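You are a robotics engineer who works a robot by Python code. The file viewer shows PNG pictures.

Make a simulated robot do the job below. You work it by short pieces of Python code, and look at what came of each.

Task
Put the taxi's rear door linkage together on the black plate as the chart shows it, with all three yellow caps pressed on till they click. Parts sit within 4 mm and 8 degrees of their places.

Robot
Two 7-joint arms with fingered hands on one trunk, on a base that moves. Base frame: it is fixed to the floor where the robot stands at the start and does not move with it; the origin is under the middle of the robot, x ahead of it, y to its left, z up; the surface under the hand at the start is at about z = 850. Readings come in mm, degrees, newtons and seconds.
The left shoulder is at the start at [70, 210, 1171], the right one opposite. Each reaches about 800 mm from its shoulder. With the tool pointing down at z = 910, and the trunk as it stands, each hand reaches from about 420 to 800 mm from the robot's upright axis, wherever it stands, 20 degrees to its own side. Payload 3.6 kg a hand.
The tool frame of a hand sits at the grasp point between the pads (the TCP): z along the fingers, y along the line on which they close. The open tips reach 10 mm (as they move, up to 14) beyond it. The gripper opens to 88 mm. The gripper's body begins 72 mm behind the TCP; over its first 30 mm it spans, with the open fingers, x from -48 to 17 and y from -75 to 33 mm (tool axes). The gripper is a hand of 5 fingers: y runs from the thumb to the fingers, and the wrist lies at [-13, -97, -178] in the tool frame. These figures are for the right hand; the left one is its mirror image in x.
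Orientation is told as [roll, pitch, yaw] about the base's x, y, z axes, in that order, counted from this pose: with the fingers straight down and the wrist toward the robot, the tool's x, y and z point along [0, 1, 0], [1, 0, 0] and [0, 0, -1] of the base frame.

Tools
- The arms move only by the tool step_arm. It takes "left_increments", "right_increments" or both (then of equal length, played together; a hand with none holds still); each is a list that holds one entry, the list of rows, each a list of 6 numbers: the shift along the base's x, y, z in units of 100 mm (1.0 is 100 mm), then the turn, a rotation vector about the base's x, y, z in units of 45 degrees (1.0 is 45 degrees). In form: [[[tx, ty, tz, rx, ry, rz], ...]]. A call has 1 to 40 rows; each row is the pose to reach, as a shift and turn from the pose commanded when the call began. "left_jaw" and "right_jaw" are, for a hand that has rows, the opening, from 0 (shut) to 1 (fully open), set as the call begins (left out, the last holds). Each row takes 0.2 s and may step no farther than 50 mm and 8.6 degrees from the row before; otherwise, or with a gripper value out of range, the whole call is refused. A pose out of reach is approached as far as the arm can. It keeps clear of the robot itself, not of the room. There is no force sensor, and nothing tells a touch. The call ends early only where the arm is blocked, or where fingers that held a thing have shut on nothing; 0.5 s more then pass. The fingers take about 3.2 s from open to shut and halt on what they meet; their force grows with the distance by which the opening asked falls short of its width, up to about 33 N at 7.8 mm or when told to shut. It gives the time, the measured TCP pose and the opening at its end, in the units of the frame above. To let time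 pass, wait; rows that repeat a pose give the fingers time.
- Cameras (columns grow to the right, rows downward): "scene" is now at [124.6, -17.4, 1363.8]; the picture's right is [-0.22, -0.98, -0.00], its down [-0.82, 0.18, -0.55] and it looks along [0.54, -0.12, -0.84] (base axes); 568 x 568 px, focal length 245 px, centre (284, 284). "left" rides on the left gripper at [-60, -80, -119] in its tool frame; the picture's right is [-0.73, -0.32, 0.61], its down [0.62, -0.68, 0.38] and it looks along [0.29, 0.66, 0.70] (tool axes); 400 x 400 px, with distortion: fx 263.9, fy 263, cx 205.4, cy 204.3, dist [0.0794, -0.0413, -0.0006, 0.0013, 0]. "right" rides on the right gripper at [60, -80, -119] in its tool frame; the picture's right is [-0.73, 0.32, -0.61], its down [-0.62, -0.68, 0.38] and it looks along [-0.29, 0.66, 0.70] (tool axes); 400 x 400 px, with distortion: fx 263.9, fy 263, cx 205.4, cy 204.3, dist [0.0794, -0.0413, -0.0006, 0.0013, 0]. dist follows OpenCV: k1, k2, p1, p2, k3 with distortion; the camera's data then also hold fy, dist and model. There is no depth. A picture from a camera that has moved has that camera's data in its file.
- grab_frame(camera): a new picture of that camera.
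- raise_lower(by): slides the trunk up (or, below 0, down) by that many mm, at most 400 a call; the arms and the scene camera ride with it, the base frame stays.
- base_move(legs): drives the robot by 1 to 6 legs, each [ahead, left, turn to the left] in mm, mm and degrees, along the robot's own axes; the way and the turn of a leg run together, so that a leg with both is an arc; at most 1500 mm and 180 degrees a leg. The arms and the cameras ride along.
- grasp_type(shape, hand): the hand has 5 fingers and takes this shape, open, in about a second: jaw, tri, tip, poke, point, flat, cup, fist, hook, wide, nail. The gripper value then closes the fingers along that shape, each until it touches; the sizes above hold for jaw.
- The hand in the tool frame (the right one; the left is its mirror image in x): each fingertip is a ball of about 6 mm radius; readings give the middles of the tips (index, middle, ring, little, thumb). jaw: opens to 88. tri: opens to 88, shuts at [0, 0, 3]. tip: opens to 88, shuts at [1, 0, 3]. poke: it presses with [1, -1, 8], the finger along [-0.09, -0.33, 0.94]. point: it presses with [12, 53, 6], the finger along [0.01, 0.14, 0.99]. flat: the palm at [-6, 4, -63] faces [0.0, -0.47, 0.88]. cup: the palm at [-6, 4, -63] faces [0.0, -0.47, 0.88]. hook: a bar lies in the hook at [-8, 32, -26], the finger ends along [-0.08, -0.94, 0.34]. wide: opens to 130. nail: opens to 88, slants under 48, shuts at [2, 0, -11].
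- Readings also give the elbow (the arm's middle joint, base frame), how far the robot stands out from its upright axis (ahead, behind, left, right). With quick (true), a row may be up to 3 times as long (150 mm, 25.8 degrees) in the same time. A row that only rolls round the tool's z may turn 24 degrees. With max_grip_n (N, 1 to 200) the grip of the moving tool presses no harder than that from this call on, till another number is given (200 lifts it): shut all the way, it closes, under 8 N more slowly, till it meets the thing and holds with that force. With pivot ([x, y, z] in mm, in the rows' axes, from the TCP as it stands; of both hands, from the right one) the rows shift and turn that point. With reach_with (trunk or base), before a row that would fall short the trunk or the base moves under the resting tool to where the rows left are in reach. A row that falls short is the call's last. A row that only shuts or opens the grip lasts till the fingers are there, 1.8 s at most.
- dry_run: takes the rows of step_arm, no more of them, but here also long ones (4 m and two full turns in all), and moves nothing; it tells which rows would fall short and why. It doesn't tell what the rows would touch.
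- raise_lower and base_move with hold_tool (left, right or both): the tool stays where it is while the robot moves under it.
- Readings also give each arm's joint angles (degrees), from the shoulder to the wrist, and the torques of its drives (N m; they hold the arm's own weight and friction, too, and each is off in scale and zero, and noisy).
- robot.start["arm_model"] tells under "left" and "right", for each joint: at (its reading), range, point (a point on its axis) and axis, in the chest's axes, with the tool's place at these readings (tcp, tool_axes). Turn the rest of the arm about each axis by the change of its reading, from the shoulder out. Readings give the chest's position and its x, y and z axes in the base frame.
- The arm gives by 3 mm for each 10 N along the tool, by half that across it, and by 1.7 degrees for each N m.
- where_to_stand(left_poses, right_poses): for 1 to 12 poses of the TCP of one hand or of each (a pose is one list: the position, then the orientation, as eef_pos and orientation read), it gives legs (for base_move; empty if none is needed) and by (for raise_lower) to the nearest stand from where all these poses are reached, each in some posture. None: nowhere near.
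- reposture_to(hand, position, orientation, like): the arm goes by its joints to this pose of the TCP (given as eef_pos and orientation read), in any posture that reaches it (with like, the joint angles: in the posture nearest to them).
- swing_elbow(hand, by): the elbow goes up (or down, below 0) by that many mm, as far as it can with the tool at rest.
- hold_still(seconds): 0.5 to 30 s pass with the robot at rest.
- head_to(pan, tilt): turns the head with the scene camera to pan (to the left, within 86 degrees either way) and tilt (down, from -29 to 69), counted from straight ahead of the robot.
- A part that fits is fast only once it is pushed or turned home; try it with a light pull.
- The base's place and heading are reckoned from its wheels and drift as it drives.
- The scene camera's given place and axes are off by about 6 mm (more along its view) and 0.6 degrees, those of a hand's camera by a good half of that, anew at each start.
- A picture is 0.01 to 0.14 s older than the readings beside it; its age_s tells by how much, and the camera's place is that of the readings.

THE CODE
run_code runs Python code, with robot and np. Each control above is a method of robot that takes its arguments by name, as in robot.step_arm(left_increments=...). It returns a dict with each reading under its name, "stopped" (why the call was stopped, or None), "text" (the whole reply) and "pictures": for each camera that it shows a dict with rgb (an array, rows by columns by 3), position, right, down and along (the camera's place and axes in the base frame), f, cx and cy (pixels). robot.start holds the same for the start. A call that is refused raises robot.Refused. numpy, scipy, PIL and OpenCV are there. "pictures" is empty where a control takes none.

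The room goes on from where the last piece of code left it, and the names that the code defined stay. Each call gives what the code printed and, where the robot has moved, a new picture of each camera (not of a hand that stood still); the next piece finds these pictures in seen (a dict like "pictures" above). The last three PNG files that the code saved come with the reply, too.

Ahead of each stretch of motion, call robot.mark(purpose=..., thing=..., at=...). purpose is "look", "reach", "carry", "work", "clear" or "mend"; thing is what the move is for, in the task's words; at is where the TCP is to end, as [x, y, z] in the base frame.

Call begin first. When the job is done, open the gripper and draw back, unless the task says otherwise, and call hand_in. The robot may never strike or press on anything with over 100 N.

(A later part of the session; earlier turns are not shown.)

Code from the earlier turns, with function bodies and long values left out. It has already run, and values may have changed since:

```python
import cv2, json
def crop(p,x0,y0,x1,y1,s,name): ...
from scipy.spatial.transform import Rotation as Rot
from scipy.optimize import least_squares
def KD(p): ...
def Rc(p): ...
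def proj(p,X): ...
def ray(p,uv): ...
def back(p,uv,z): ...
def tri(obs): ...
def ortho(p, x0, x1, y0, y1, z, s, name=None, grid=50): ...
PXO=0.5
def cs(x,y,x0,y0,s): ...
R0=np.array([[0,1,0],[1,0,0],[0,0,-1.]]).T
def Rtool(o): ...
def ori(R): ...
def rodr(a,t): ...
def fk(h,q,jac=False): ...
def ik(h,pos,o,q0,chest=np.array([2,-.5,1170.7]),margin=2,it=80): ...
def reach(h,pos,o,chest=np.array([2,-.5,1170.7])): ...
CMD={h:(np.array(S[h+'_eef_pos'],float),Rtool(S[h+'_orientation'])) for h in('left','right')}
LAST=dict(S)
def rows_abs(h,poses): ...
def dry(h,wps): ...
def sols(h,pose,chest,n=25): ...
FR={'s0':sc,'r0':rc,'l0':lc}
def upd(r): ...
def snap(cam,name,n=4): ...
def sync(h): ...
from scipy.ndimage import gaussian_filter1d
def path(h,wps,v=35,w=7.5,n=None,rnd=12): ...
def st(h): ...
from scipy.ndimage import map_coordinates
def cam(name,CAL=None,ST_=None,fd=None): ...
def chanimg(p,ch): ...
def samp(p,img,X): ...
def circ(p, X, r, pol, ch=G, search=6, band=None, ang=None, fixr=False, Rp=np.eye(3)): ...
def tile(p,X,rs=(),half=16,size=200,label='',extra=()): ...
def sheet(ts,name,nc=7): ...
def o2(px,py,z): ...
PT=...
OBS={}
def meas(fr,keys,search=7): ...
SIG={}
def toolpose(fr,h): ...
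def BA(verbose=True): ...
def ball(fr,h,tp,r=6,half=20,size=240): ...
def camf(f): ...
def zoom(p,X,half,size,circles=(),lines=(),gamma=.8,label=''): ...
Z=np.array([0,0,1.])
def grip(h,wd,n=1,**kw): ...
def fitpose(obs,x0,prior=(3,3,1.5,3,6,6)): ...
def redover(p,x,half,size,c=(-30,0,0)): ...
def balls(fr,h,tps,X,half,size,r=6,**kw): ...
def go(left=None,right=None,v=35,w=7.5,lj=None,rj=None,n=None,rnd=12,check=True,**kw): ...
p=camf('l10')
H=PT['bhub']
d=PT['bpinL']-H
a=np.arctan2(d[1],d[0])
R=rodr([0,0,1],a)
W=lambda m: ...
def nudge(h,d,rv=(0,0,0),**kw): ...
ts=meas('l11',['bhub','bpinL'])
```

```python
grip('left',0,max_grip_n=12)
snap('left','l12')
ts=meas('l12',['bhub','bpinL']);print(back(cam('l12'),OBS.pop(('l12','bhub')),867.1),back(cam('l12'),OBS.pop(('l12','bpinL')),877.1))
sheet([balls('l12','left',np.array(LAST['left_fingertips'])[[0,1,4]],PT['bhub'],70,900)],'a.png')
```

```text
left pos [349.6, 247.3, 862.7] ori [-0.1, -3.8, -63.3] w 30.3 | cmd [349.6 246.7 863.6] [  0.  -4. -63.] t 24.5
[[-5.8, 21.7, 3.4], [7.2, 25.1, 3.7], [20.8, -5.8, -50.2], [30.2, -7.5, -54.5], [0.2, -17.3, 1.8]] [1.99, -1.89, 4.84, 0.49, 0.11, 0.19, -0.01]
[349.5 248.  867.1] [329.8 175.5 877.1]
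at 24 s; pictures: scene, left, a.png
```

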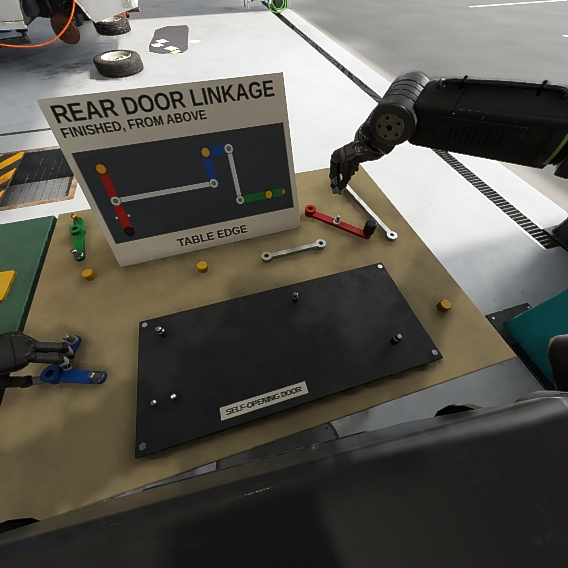

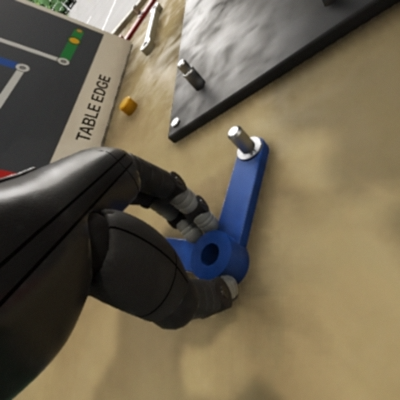

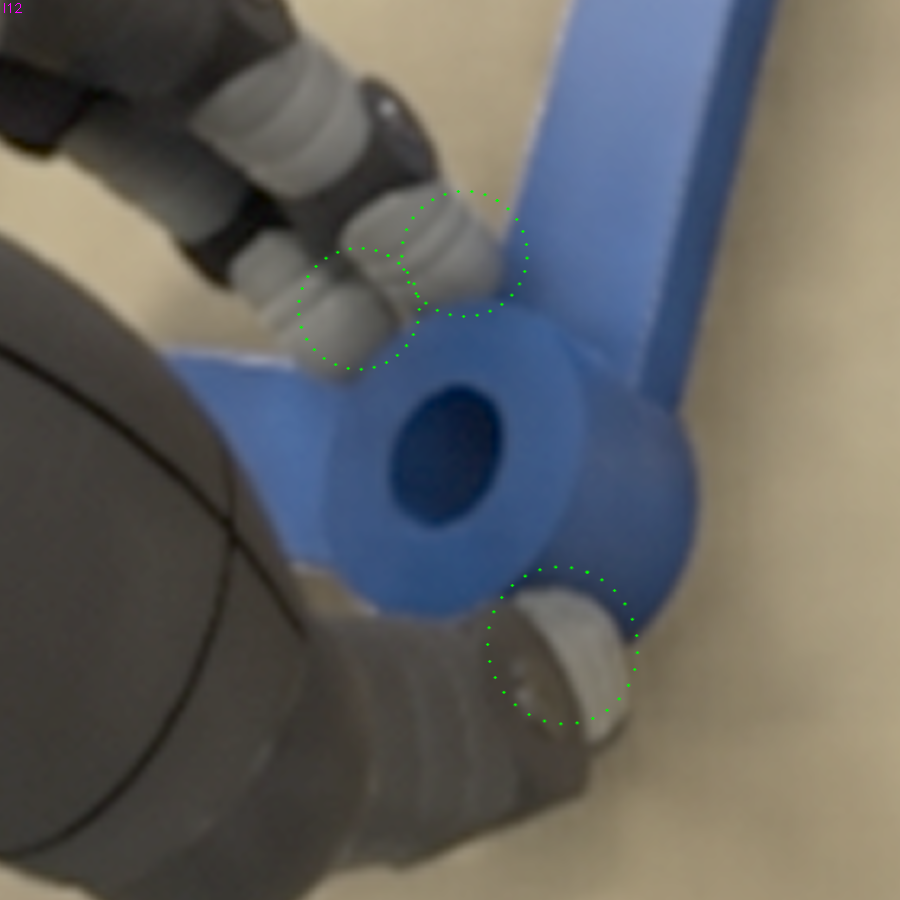

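```python
def bl(name,z=0):
    snap('left',name);p=cam(name);t,R=toolpose(name,'left')
    H,rr,e=circ(p,np.r_[t[:2],867.1+z],6.1,1,[0,0,1],search=6);print('hub',H,rr)
    P_,rr,e=circ(p,PT['bpinL']+[0,0,z],3.6,-1,search=9);print('pin',P_,rr)
    sheet([balls(name,'left',np.array(LAST['left_fingertips'])[[0,1,4]],H,70,900)],'a.png')
nudge('left',[0,0,2.0],n=3)
bl('l13')
```

```text
left pos [349.2, 247.9, 865.5] ori [-0.2, -3.7, -63.1] w 30.3 | cmd [349.6 246.7 865.6] [  0.  -4. -63.] t 25.8
   tips [[-5.8, 21.7, 3.4], [7.2, 25.1, 3.7], [21.0, -4.5, -55.2], [0.2, -17.3, 1.8]] tq [2.19, -2.3, 5.38, 1.08, 0.37, 0.28, 0.05]
hub [351.5 245.9 867.1] 6.283474471170137
pin [332.6 172.1 877.1] 3.6837753766947565
at 26 s; pictures: scene, a.png
```

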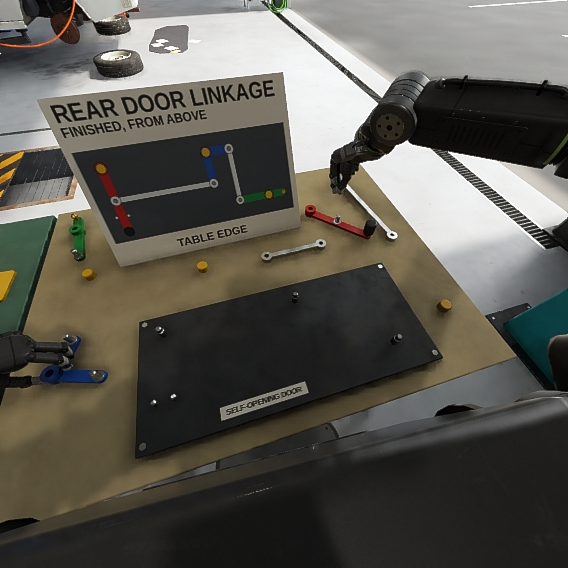

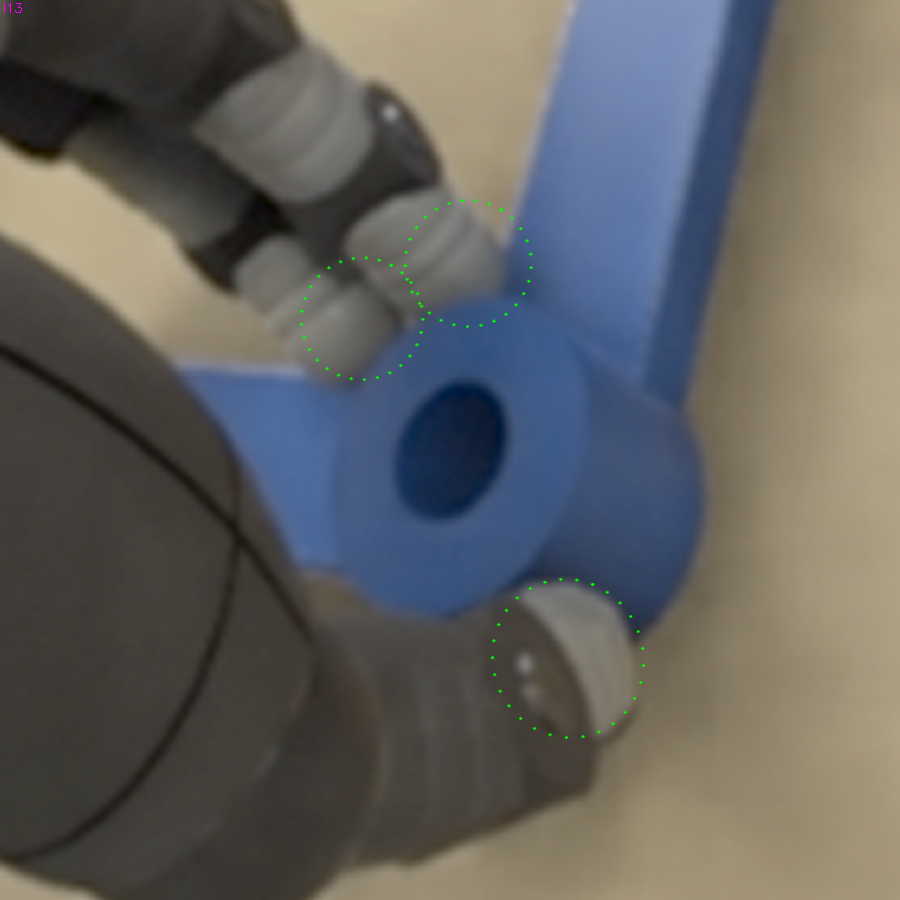

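```python
def bpx(name):
    p=cam(name);t,R=toolpose(name,'left')
    H,rr,e=circ(p,t+R@[0,0,-4.4],6.1,1,[0,0,1],search=5)
    t0,R0_=toolpose('l12','left'); P0=t+R@R0_.T@(np.array([329.8,175.5,877.1])-t0)
    P_,r2,e=circ(p,P0,3.6,-1,search=6)
    print(name,np.round(proj(p,H),2).tolist(),round(rr,2),np.round(proj(p,P_),2).tolist(),round(r2,2)); return proj(p,H),proj(p,P_)
robot.mark(purpose='carry',thing='blue bell crank',at=[400,-190,873])
nudge('left',[0,0,12],n=6)
snap('left','l14')
for f in('l12','l13','l14'):bpx(f)
```

```text
left pos [349.2, 246.8, 876.2] ori [-0.2, -3.6, -63.1] w 26.6 | cmd [349.6 246.7 877.6] [  0.  -4. -63.] t 27.4
   tips [[-7.1, 20.4, 3.2], [8.0, 19.5, 2.6], [21.0, -4.5, -55.2], [-1.6, -12.3, 1.2]] tq [2.55, -1.73, 5.76, 0.36, 0.62, 0.37, -0.01]
l12 [209.77, 254.17] 6.2 [233.11, 131.12] 3.66
l13 [209.74, 252.88] 6.12 [231.72, 131.65] 3.58
l14 [208.09, 248.09] 5.55 [221.56, 140.04] 3.11
at 27 s; pictures: scene, left
```

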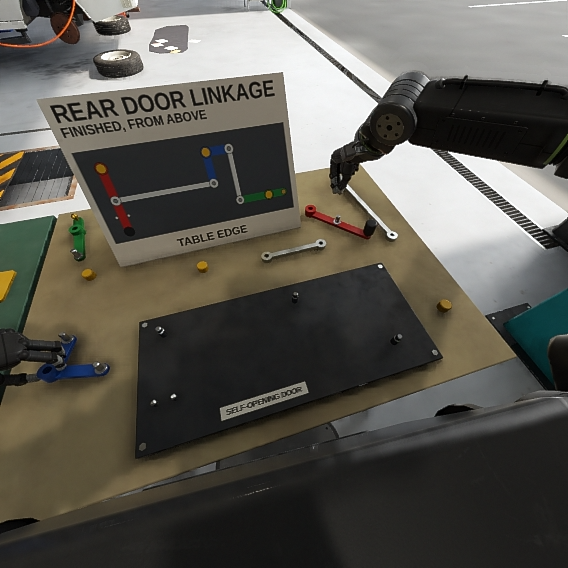

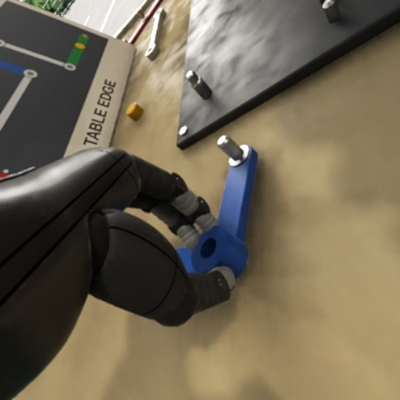

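```python
snap('scene','s14');snap('left','l14b')
t,R=toolpose('l14','left')
sheet([balls(f,'left',np.array(LAST['left_fingertips'])[[0,1,4]],toolpose(f,'left')[0]+R@[-5,25,0],100,800) for f in('l13','l14b')],'a.png')
crop(FR['s14'],0,310,130,410,8,'b.png')
```

```text
at 27 s; pictures: a.png, b.png
```

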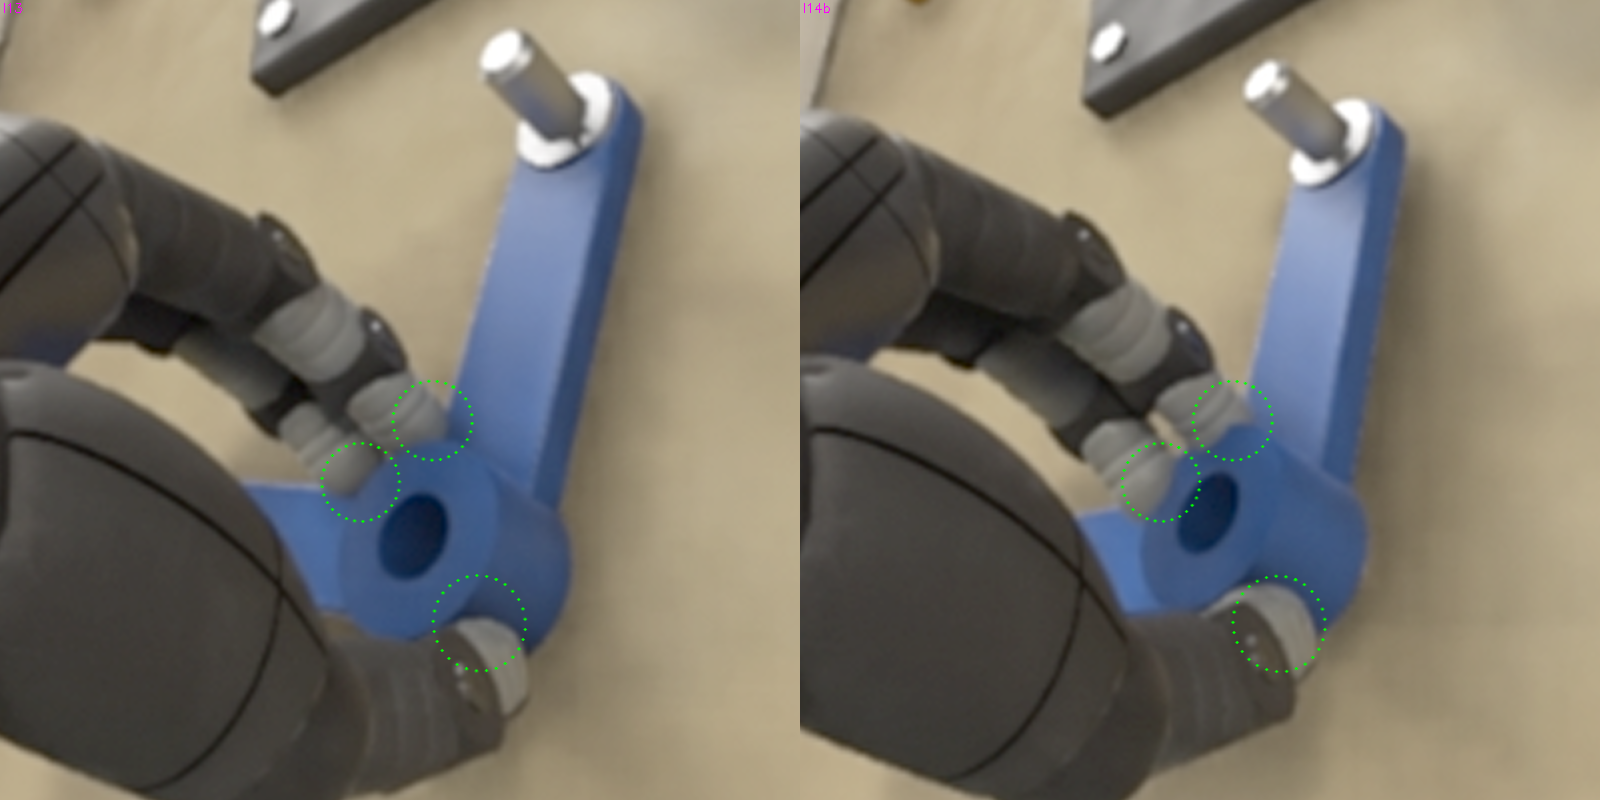

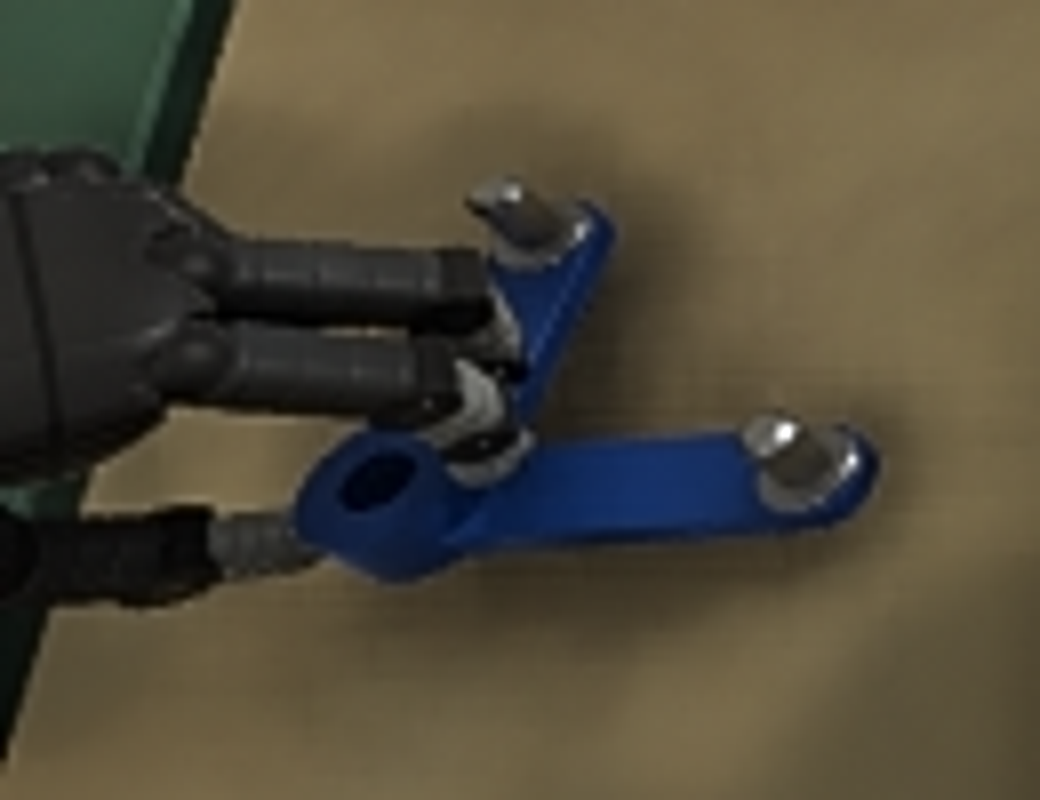

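```python
robot.mark(purpose='mend',thing='blue bell crank',at=[349,247,866])
nudge('left',[0,0,-11],n=3)
grip('left',50)
snap('left','l15');crop(FR['l15'],100,60,400,360,3,'a.png')
p=cam('l15');H,rr,e=circ(p,[350,246,867.1],6.1,1,[0,0,1],search=9);print(H,rr)
ortho(p,300,440,140,290,857.5,6,'b.png',10)
```

```text
left pos [349.6, 245.9, 867.0] ori [-0.2, -3.8, -63.1] w 22.6 | cmd [349.6 246.7 866.6] [  0.  -4. -63.] t 28.5
   tips [[-7.2, 20.0, 3.5], [6.9, 18.9, 1.8], [21.0, -4.5, -55.2], [0.0, -12.9, 1.8]] tq [2.1, -1.35, 5.05, 1.13, 0.28, 0.26, 0.0]
left pos [349.6, 245.7, 867.0] ori [-0.2, -3.5, -63.1] w 50.2 | cmd [349.6 246.7 866.6] [  0.  -4. -63.] t 30.3
[[-7.3, 31.0, 4.2], [6.0, 31.6, 2.1], [21.0, -6.0, -48.0], [30.0, -5.2, -52.8], [-0.4, -32.0, 3.6]] [2.39, -1.9, 5.12, 0.6, 0.39, 0.31, -0.01]
[350.1 243.1 867.1] 6.236563489375538
at 30 s; pictures: scene, left, a.png, b.png
```

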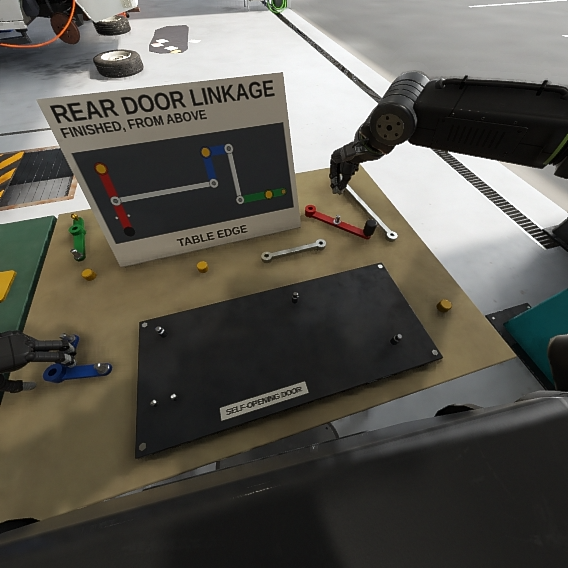

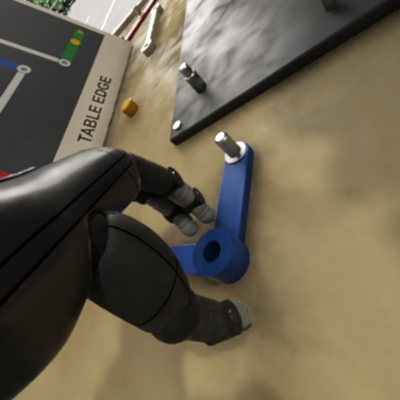

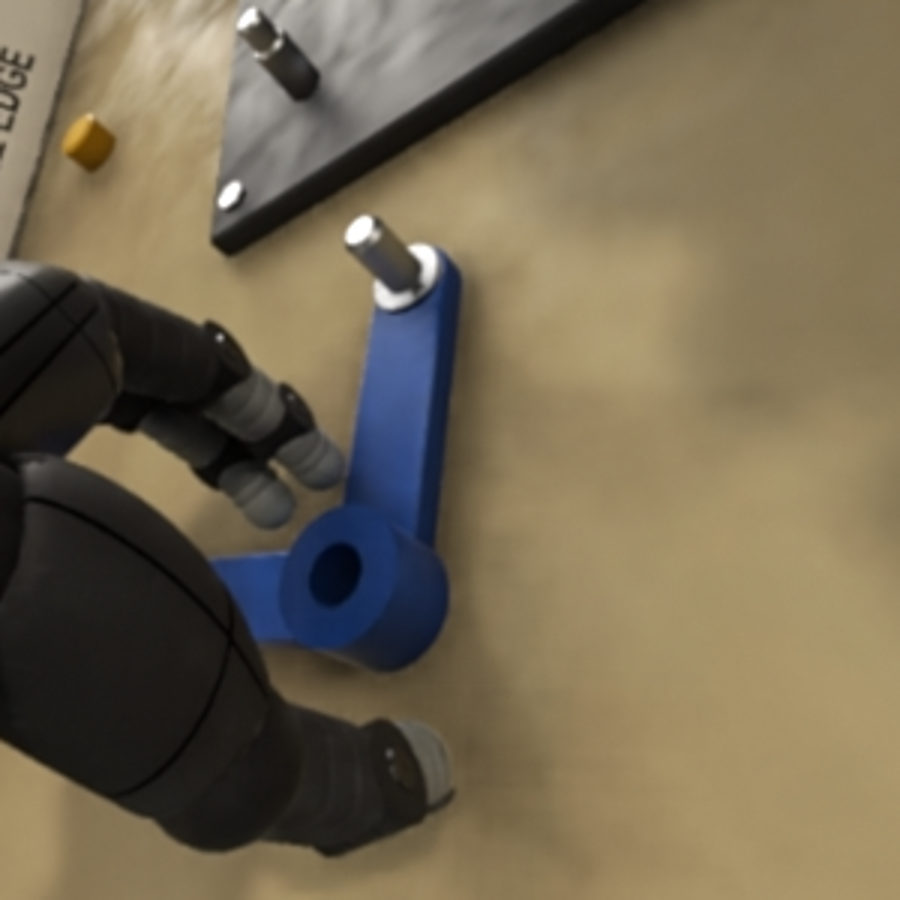

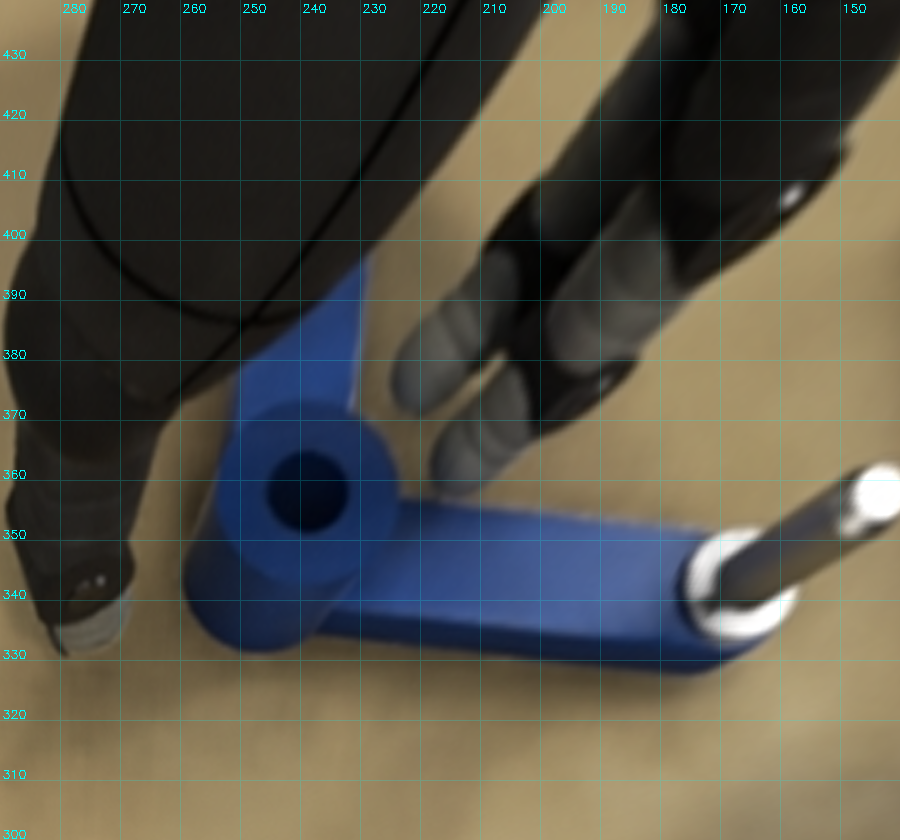

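```python
Pn,rr,e=circ(p,back(p,cs(360,230,100,60,3),877.1),3.6,-1,search=2);d=Pn-H;a=np.degrees(np.arctan2(d[1],d[0]));print(Pn,a,np.hypot(*d[:2]))
u=lambda a:np.array([np.cos(np.radians(a)),np.sin(np.radians(a)),0])
BLUE={'hub':np.zeros(3),'pinL':np.array([75.5,0,10.]),'pinS':np.array([0,61.,10.])}
def blueover(p,x,half,size,c=(20,10,-5)):
    R=Rot.from_euler('xyz',x[3:],degrees=True).as_matrix();W=lambda m:x[:3]+R@np.array(m,float)
    return zoom(p,W(c),half,size,[(W([0,0,0]),14),(W([0,0,0]),6.1),(W([0,0,-17]),14),(W(BLUE['pinL']),3.5),(W(BLUE['pinS']),3.5),(W(BLUE['pinL']-18.5*Z),9),(W(BLUE['pinS']-18.5*Z),9)],[(W([10,s,-9.5]),W([75,s,-9.5])) for s in(-10,10)]+[(W([s,10,-9.5]),W([s,61,-9.5])) for s in(-10,10)])
snap('scene','s15')
x=np.r_[H,0,0,a]
sheet([blueover(p,x,90,800),blueover(cam('s15'),x,45,800)],'a.png')
```

```text
[341.8 167.7 877.1] -96.29553099461387 75.94327971179953
at 30 s; pictures: a.png
```

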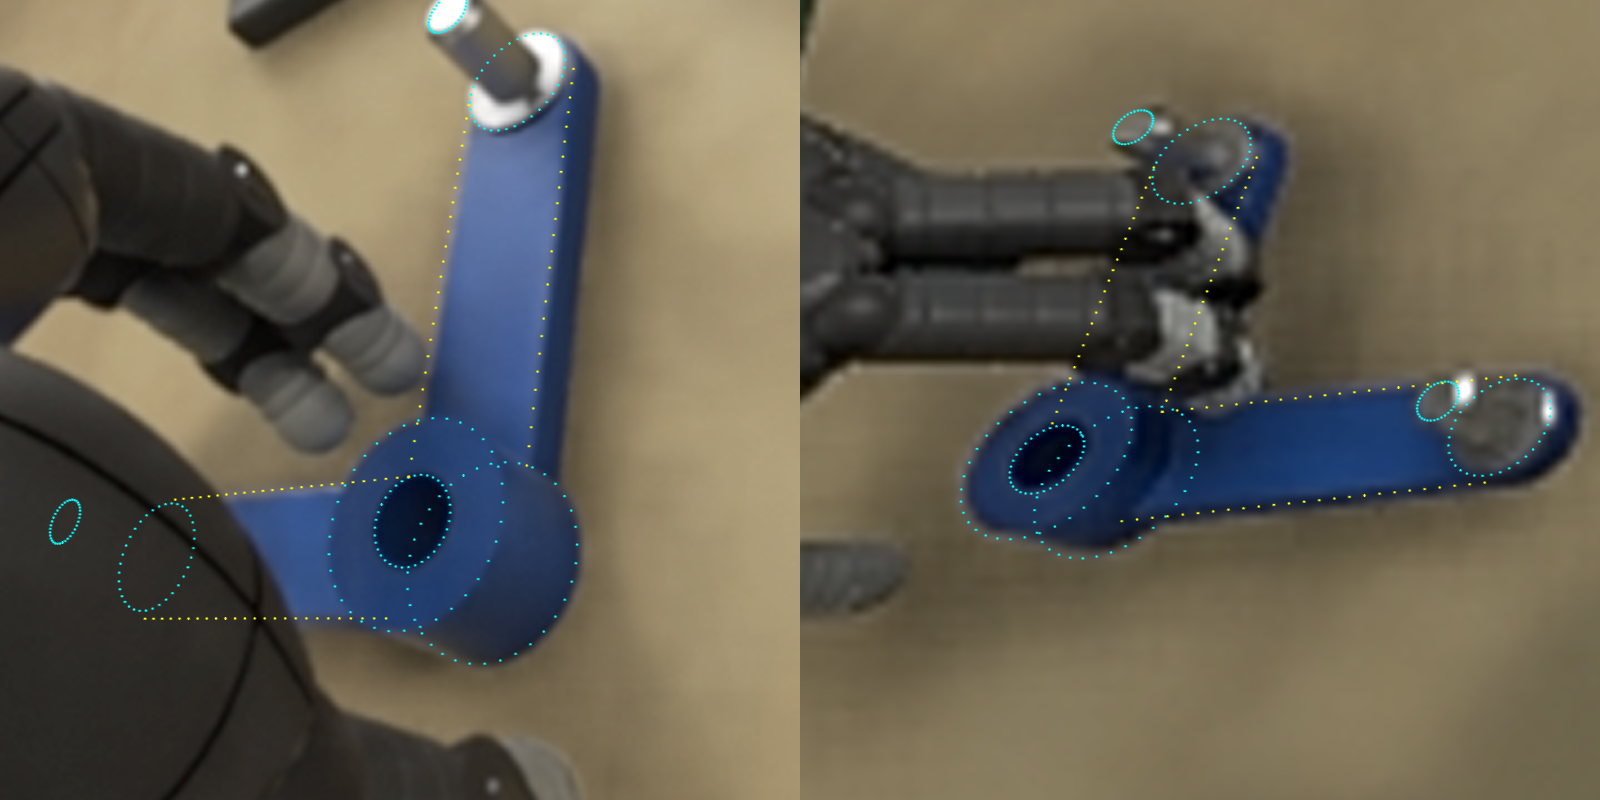

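```python
def mcirc(c,r,a0=0,a1=360,n=None,kind='any',z=None):
    n=n or max(8,int(r*np.radians(a1-a0)/1.2)); th=np.radians(np.linspace(a0,a1,n,endpoint=False)); N=np.c_[np.cos(th),np.sin(th),0*th]
    return dict(P=np.array(c,float)+r*N,T=np.c_[-N[:,1],N[:,0],0*th],N=N,kind=kind)
def mline(a,b,N=(0,0,1),kind='any',step=2):
    a=np.array(a,float);b=np.array(b,float);L=np.linalg.norm(b-a);n=max(3,int(L/step))
    return dict(P=np.linspace(a,b,n),T=np.tile((b-a)/L,(n,1)),N=np.tile(np.array(N,float),(n,1)),kind=kind)
def mcyl(c,r,z0,z1): return dict(kind='cyl',c=np.array(c,float),r=r,z0=z0,z1=z1)
def RX(x): return Rot.from_euler('xyz',x[3:6],degrees=True).as_matrix()
def mpts(model,p,x,occ=()):
    C=RX(x).T@(p['position']-x[:3]);Ps=[];Ts=[]
    for m in model:
        if m['kind']=='cyl':
            d=(C-m['c'])[:2];D=np.linalg.norm(d);a=np.arctan2(d[1],d[0]);b=np.arccos(min(1,m['r']/D));n=max(3,int((m['z1']-m['z0'])/1.2))
            for s in(-1,1):
                q=m['c'][:2]+m['r']*np.array([np.cos(a+s*b),np.sin(a+s*b)]);Ps.append(np.c_[np.tile(q,(n,1)),np.linspace(m['z0'],m['z1'],n)]);Ts.append(np.tile(Z,(n,1)))
        else:
            f=((C-m['P'])*m['N']).sum(1); k=np.ones(len(f),bool) if m['kind']=='any' else f>0 if m['kind']=='front' else f<0
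            Ps.append(m['P'][k]);Ts.append(m['T'][k])
    Ps=np.vstack(Ps);Ts=np.vstack(Ts);ok=np.ones(len(Ps),bool)
    for c,r,z1 in occ:
        D=C-Ps
        for f in np.linspace(.1,1,10):
            tt=(z1-Ps[:,2])*f/D[:,2];Q=Ps+D*tt[:,None]
            ok&=~((z1-Ps[:,2]>1)&(np.linalg.norm(Q[:,:2]-np.array(c)[:2],axis=1)<r-.3))
    return Ps[ok],Ts[ok]
def efit(views,model,x0,occ=(),prior=(3,3,3,8,8,8),bands=(5,3,2,1.5),thr=3,show=None,ming=None):
    x0=np.array(x0,float);x=x0.copy()
    for band in bands:
        M=[]
        for v in views:
            p,poly=v if isinstance(v,tuple) else (v,None)
            Pm,Tm=mpts(model,p,x,occ);R=RX(x);uv=proj(p,x[:3]+Pm@R.T);t=proj(p,x[:3]+(Pm+.1*Tm)@R.T)-uv;t/=np.linalg.norm(t,axis=1)[:,None]+1e-12;nn=np.c_[-t[:,1],t[:,0]]
            ok=(uv.min(1)>4)&(uv.max(1)<p['rgb'].shape[0]-4)
            if poly is not None:
                for pl in poly: ok&=np.array([cv2.pointPolygonTest(np.float32(pl),tuple(map(float,a)),False)<0 for a in uv])
            s=np.arange(-band-1,band+1.01,.1);q=uv[:,None]+nn[:,None]*s[None,:,None]-PXO
            I=np.stack([map_coordinates(p['rgb'][...,c].astype(float),[q[...,1],q[...,0]],order=3,mode='nearest') for c in range(3)],-1)
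            g=np.linalg.norm(np.gradient(gaussian_filter1d(I,3,axis=1,mode='nearest'),axis=1),axis=2)*10
            gw=g*np.exp(-.5*(s/(band*.9))**2)*(np.abs(s)<=band);i=gw.argmax(1)
            near=np.abs(s[None]-s[i][:,None])<1.3;mx=(g*near).max(1);w=np.clip(g-.6*mx[:,None],0,None)*near+1e-12;e=(w*s).sum(1)/w.sum(1)
            ok&=mx>thr;M.append((p,Pm[ok],(uv+nn*e[:,None])[ok],nn[ok],np.clip(mx[ok]/12,.3,1)))
        def res(x):
            R=RX(x);return np.r_[np.concatenate([((proj(p,x[:3]+Pm@R.T)-E)*nn).sum(1)*w/.5 for p,Pm,E,nn,w in M]),(x-x0)/prior]
        n6=len(x0)
        def rho(z):
            o=np.stack([np.log1p(z),1/(1+z),-1/(1+z)**2]);o[0,-n6:]=z[-n6:];o[1,-n6:]=1;o[2,-n6:]=0;return o
        s_=least_squares(res,x,loss=rho);x=s_.x
    print('fit',np.round(x,2).tolist(),'n',len(s_.fun),'med px %.2f'%(np.median(np.abs(s_.fun))*.5))
    if show:
        ts=[]
        for p,Pm,E,nn,w in M:
            if not len(Pm): continue
            uv=proj(p,x[:3]+Pm@RX(x).T);c=(uv.min(0)+uv.max(0))/2;half=(uv.max(0)-uv.min(0)).max()*.55+6;size=600 if len(M)>2 else 800;s=size/2/half
            im=cv2.warpAffine((255*(p['rgb']/255.)**.7).astype(np.uint8),np.array([[s,0,size/2-.5-s*(c[0]-PXO)],[0,s,size/2-.5-s*(c[1]-PXO)]]),(size,size),flags=cv2.INTER_CUBIC)
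            for a in (uv-c)*s+size/2-.5: cv2.circle(im,tuple(int(round(v*16)) for v in a),14,(0,255,0),-1,cv2.LINE_AA,4)
            ts.append(im)
        sheet(ts,show,3)
    return x
def mhub(): return [mcirc([0,0,0],14),mcirc([0,0,0],6.1),mcyl([0,0,0],14,-8,-1)]
def mpin(c): c=np.array(c,float); return [mcirc(c,3.5),mcyl(c,4.5,c[2]-12,c[2]-2),mcirc(c-18.5*Z,9)]
def mbar(d,l0,l1,zt=-9.7):
    d=np.array(d,float);n=np.cross(Z,d);o=[]
    for s in(-1,1): o+=[mline(d*l0+n*10*s+zt*Z,d*l1+n*10*s+zt*Z),mline(d*l0+n*10*s-17*Z,d*l1+n*10*s-17*Z,n*s,'front')]
    return o
MB=mhub()+[mcirc([0,0,-17],14,135,315,kind='front')]+mpin(BLUE['pinL'])+mpin(BLUE['pinS'])+mbar([1,0,0],14,70)+mbar([0,1,0],14,55)
OB=[([0,0,0],14,0),(BLUE['pinL'],4.5,10),(BLUE['pinS'],4.5,10)]
LMASK=[[(0,140),(140,145),(185,170),(221,210),(212,230),(195,240),(168,238),(190,285),(240,292),(255,320),(240,400),(0,400)]]
snap('left','l15b')
x=efit([(cam('l10'),LMASK)],MB,np.r_[PT['bhub'],0,0,-107],OB,show='a.png')
x=efit([(cam('l4'),LMASK)],MB,np.r_[PT['bhub'],0,0,-107],OB,show='b.png')
x=efit([(cam('l15b'),LMASK)],MB,np.r_[H,0,0,a],OB,show='c.png')
```

```text
fit [348.55, 248.24, 868.14, -0.72, 0.59, -106.31] n 297 med px 0.23
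fit [349.1, 246.85, 865.6, -0.62, -0.14, -107.01] n 430 med px 0.19
fit [348.91, 243.8, 868.46, -0.57, 0.26, -96.01] n 318 med px 0.20
at 30 s; pictures: a.png, b.png, c.png
```

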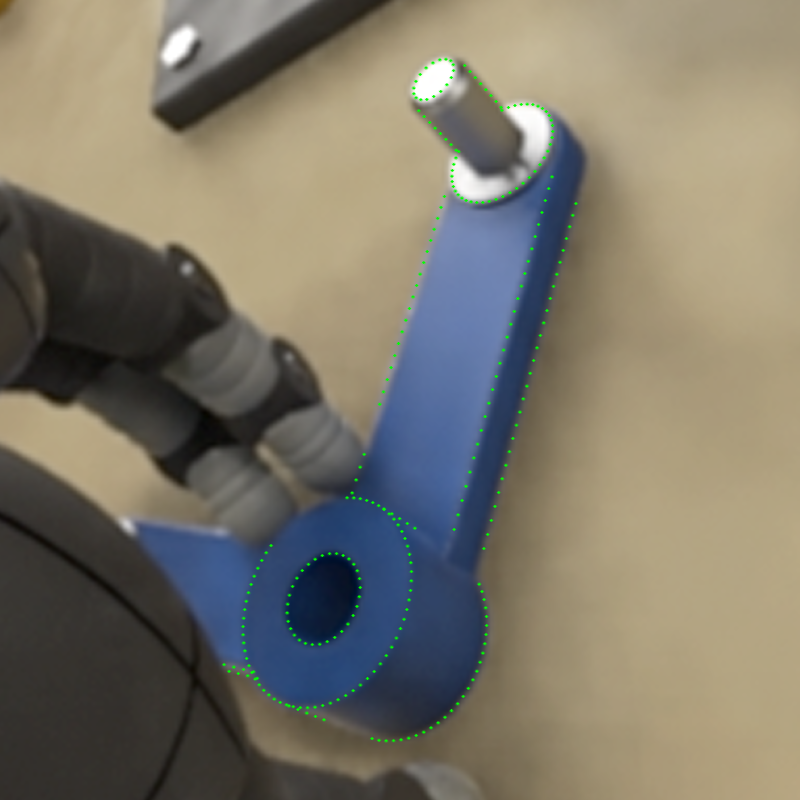

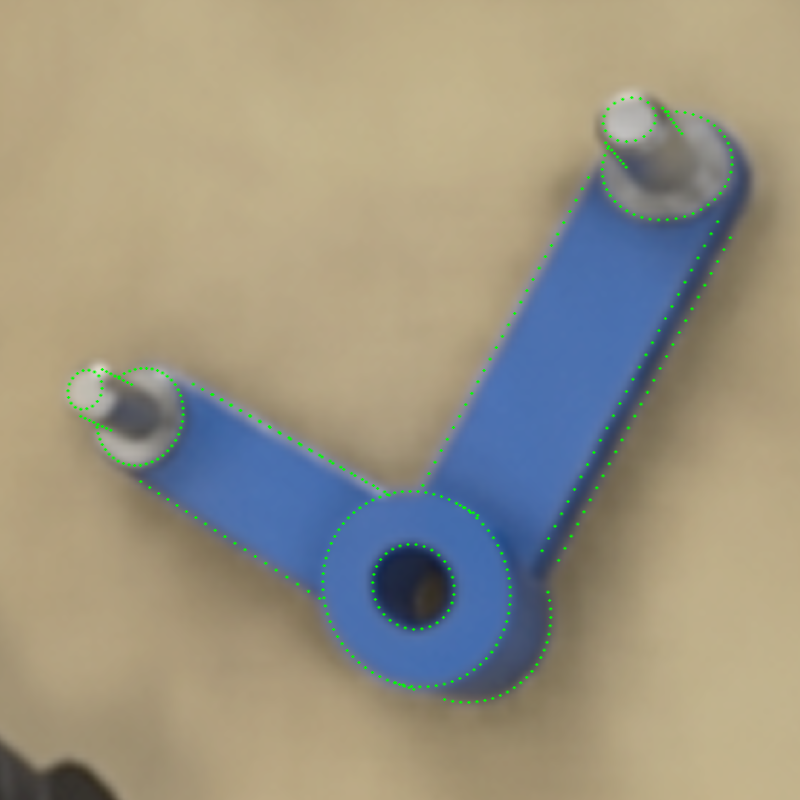

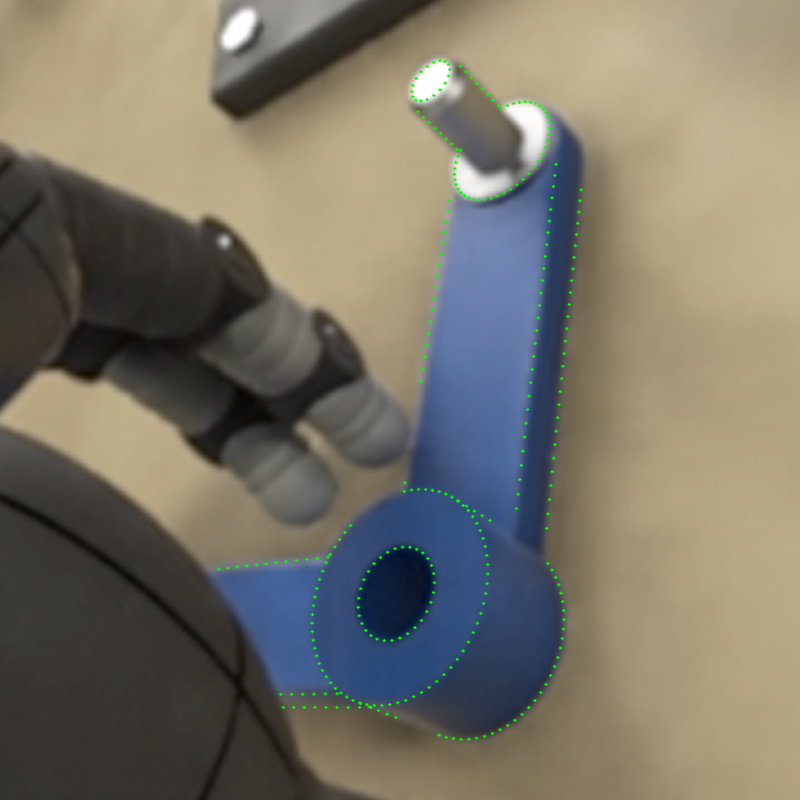

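```python
H=np.array([349.9,243.2,0]);T_=H+4*u(-51.3)+[0,.7,0]
robot.mark(purpose='mend',thing='blue bell crank',at=list(T_+858.5*Z))
go(left=[(T_+866*Z,[0,0,-51.3]),(T_+858.3*Z,[0,0,-51.3])],lj=41,v=6,w=6,rnd=1)
snap('left','l16')
x=efit([(cam('l16'),LMASK)],MB,np.r_[349.9,243.2,867.1,0,0,a],OB,show='a.png')
print(LAST['left_joint angles'],LAST['chest position'])
```

```text
left pos [354.2, 241.3, 860.7] ori [-0.1, 0.0, -51.3] w 41.4 | cmd [352.4 240.8 858.3] [  0.    0.  -51.3] t 32.1
   tips [[-7.2, 26.4, 4.2], [6.7, 26.9, 3.6], [20.9, -5.3, -45.4], [-0.1, -26.6, 3.1]] tq [0.75, -0.35, 3.99, 0.28, -0.09, -0.01, 0.07]
fit [349.97, 243.15, 868.71, -0.76, 0.59, -95.78] n 297 med px 0.28
[100.0, 110.4, -113.6, 133.4, 98.3, -50.0, -35.4] [37.7, -87.6, 1109.8]
at 32 s; pictures: scene, left, a.png
```

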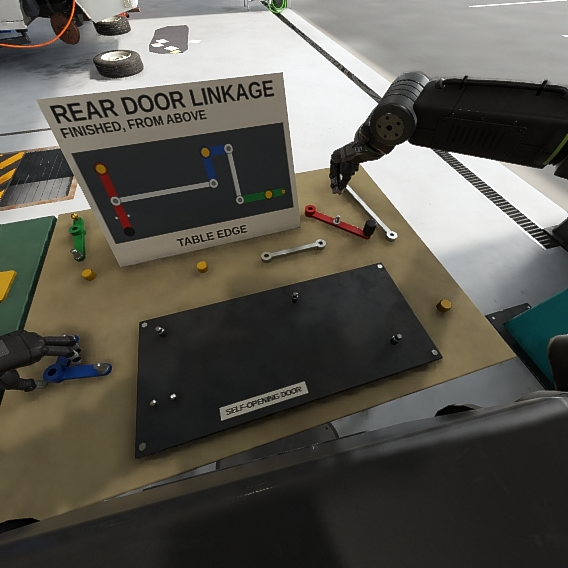

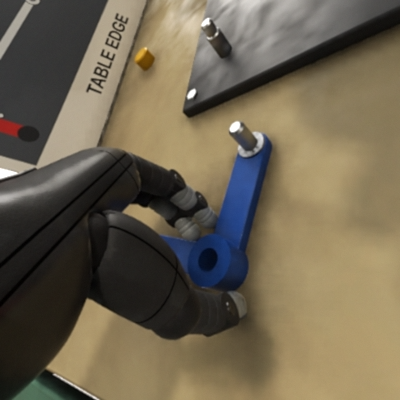

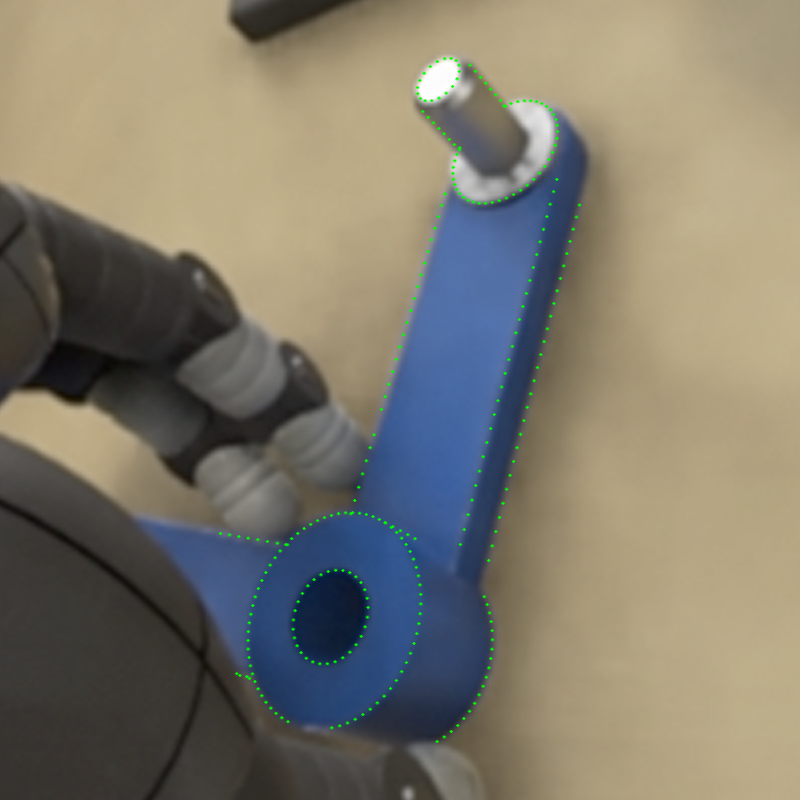

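```python
nudge('left',[-1.6,-1.2,0.3],n=6,lj=0,max_grip_n=10)
snap('left','l17')
x=efit([(cam('l17'),LMASK)],MB,x,OB,show='a.png')
def intool(x,fr,h):
    t,R=toolpose(fr,h); return R.T@(x[:3]-t),R.T@RX(x)
def fromtool(g,t,R): return np.r_[t+R@g[0],Rot.from_matrix(R@g[1]).as_euler('xyz',degrees=True)]
def pg(g): print('in tool',np.round(g[0],2).tolist(),np.round(Rot.from_matrix(R0@g[1]).as_euler('xyz',degrees=True),2).tolist())
g=intool(x,'l17','left');pg(g)
```

```text
left pos [352.8, 239.5, 859.8] ori [-0.2, -0.1, -51.2] w 31.3 | cmd [350.8 239.6 858.6] [  0.    0.  -51.3] t 34.2
   tips [[-6.9, 18.6, 3.0], [7.7, 25.0, 3.0], [20.9, -4.6, -53.9], [-0.1, -21.2, 2.0]] tq [0.07, -1.63, 3.57, 0.33, -0.06, 0.03, -0.06]
fit [347.07, 242.2, 868.69, -0.75, 0.73, -93.18] n 309 med px 0.24
in tool [-2.81, -5.68, -8.89] [-0.67, 0.94, -41.98]
at 34 s; pictures: scene, left, a.png
```

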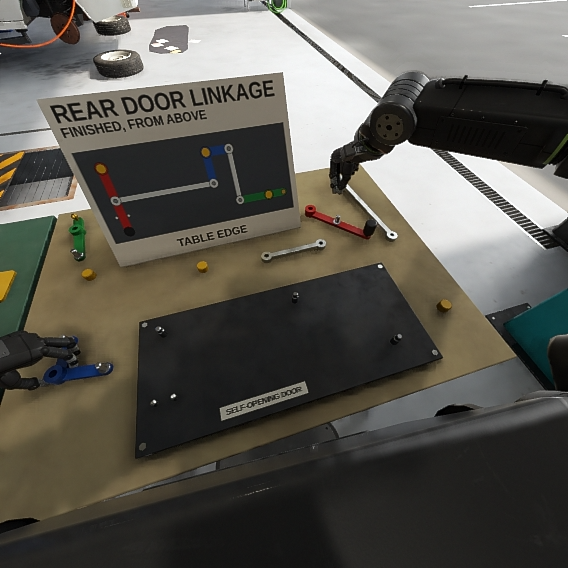

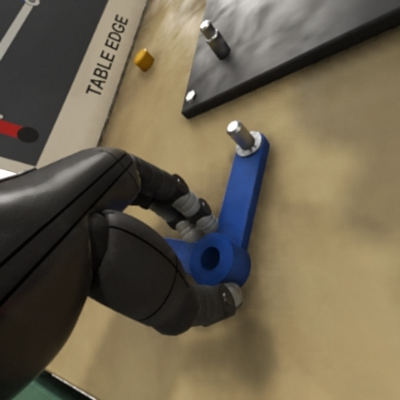

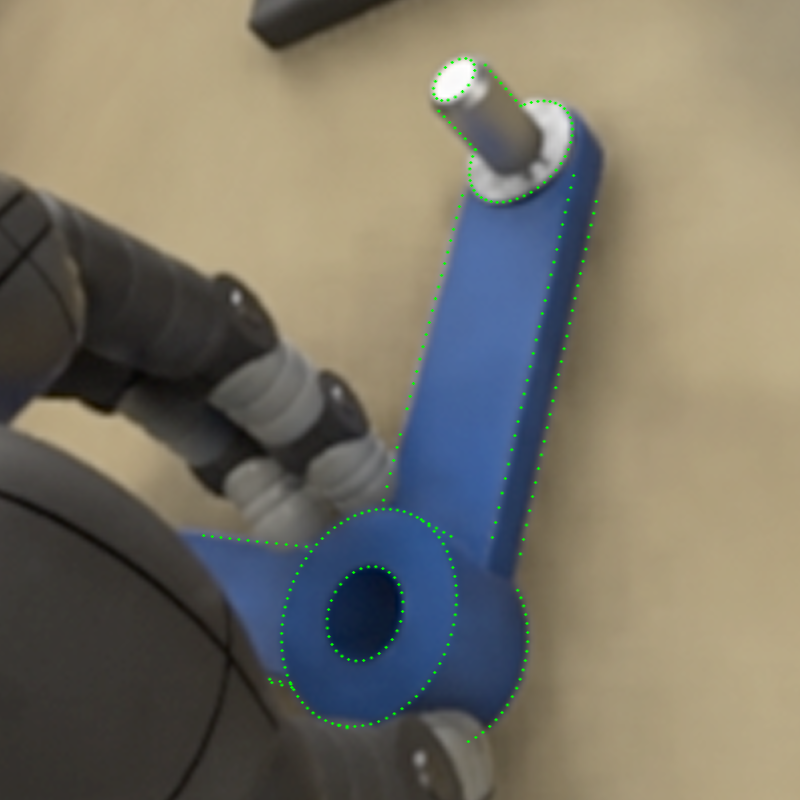

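```python
robot.mark(purpose='carry',thing='blue bell crank',at=[400,-190,873])
nudge('left',[0,0,16],n=6)
snap('left','l18')
x=efit([(cam('l18'),LMASK)],MB,fromtool(g,*toolpose('l18','left')),OB,show='a.png',bands=(8,5,3,2,1.5))
g=intool(x,'l18','left');pg(g)
```

```text
left pos [350.7, 240.0, 874.1] ori [-0.1, 0.1, -51.3] w 31.1 | cmd [350.8 239.6 874.6] [  0.    0.  -51.3] t 35.6
   tips [[-6.2, 19.8, 4.5], [7.7, 25.0, 3.0], [21.0, -3.5, -55.4], [-0.1, -21.2, 2.0]] tq [2.97, -2.64, 5.48, 0.83, 0.42, 0.45, -0.01]
fit [346.92, 241.37, 882.01, 0.19, 3.75, -92.49] n 316 med px 0.27
in tool [-2.11, -3.45, -7.9] [0.33, 3.74, -41.18]
at 36 s; pictures: scene, left, a.png
```

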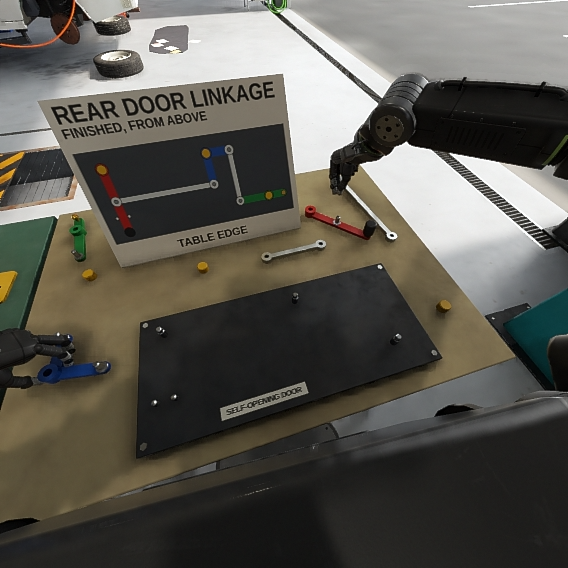

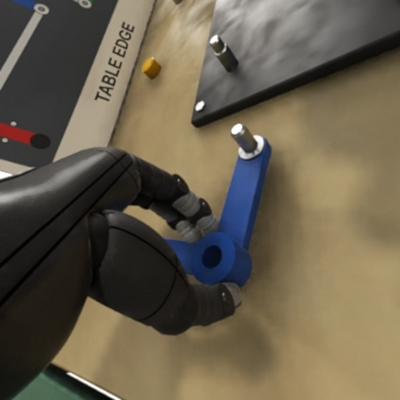

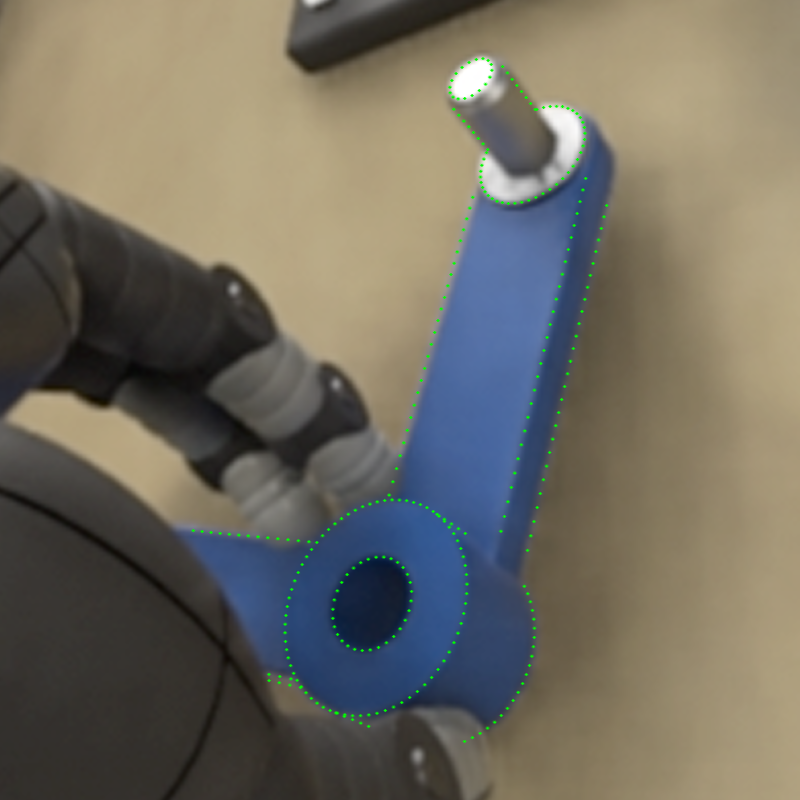

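```python
go(left=[([356,225,900],[0,0,-54]),([368,185,912],[0,0,-62])],v=16)
snap('left','l19')
x=efit([(cam('l19'),LMASK)],MB,fromtool(g,*toolpose('l19','left')),OB,show='a.png',bands=(8,5,3,2,1.5))
g=intool(x,'l19','left');pg(g)
```

```text
left pos [369.5, 185.4, 911.9] ori [-0.1, 0.1, -61.8] w 31.0 | cmd [368. 185. 912.] [  0.   0. -62.] t 37.5
   tips [[-6.2, 19.8, 4.5], [7.7, 25.0, 3.0], [21.0, -3.5, -55.4], [-0.1, -21.2, 2.0]] tq [3.84, -2.15, 5.84, 0.08, 0.21, 0.5, -0.01]
fit [363.55, 188.14, 918.6, 0.82, 4.43, -102.7] n 316 med px 0.22
in tool [-3.97, -5.24, -6.68] [0.96, 4.42, -40.89]
at 37 s; pictures: scene, left, a.png
```

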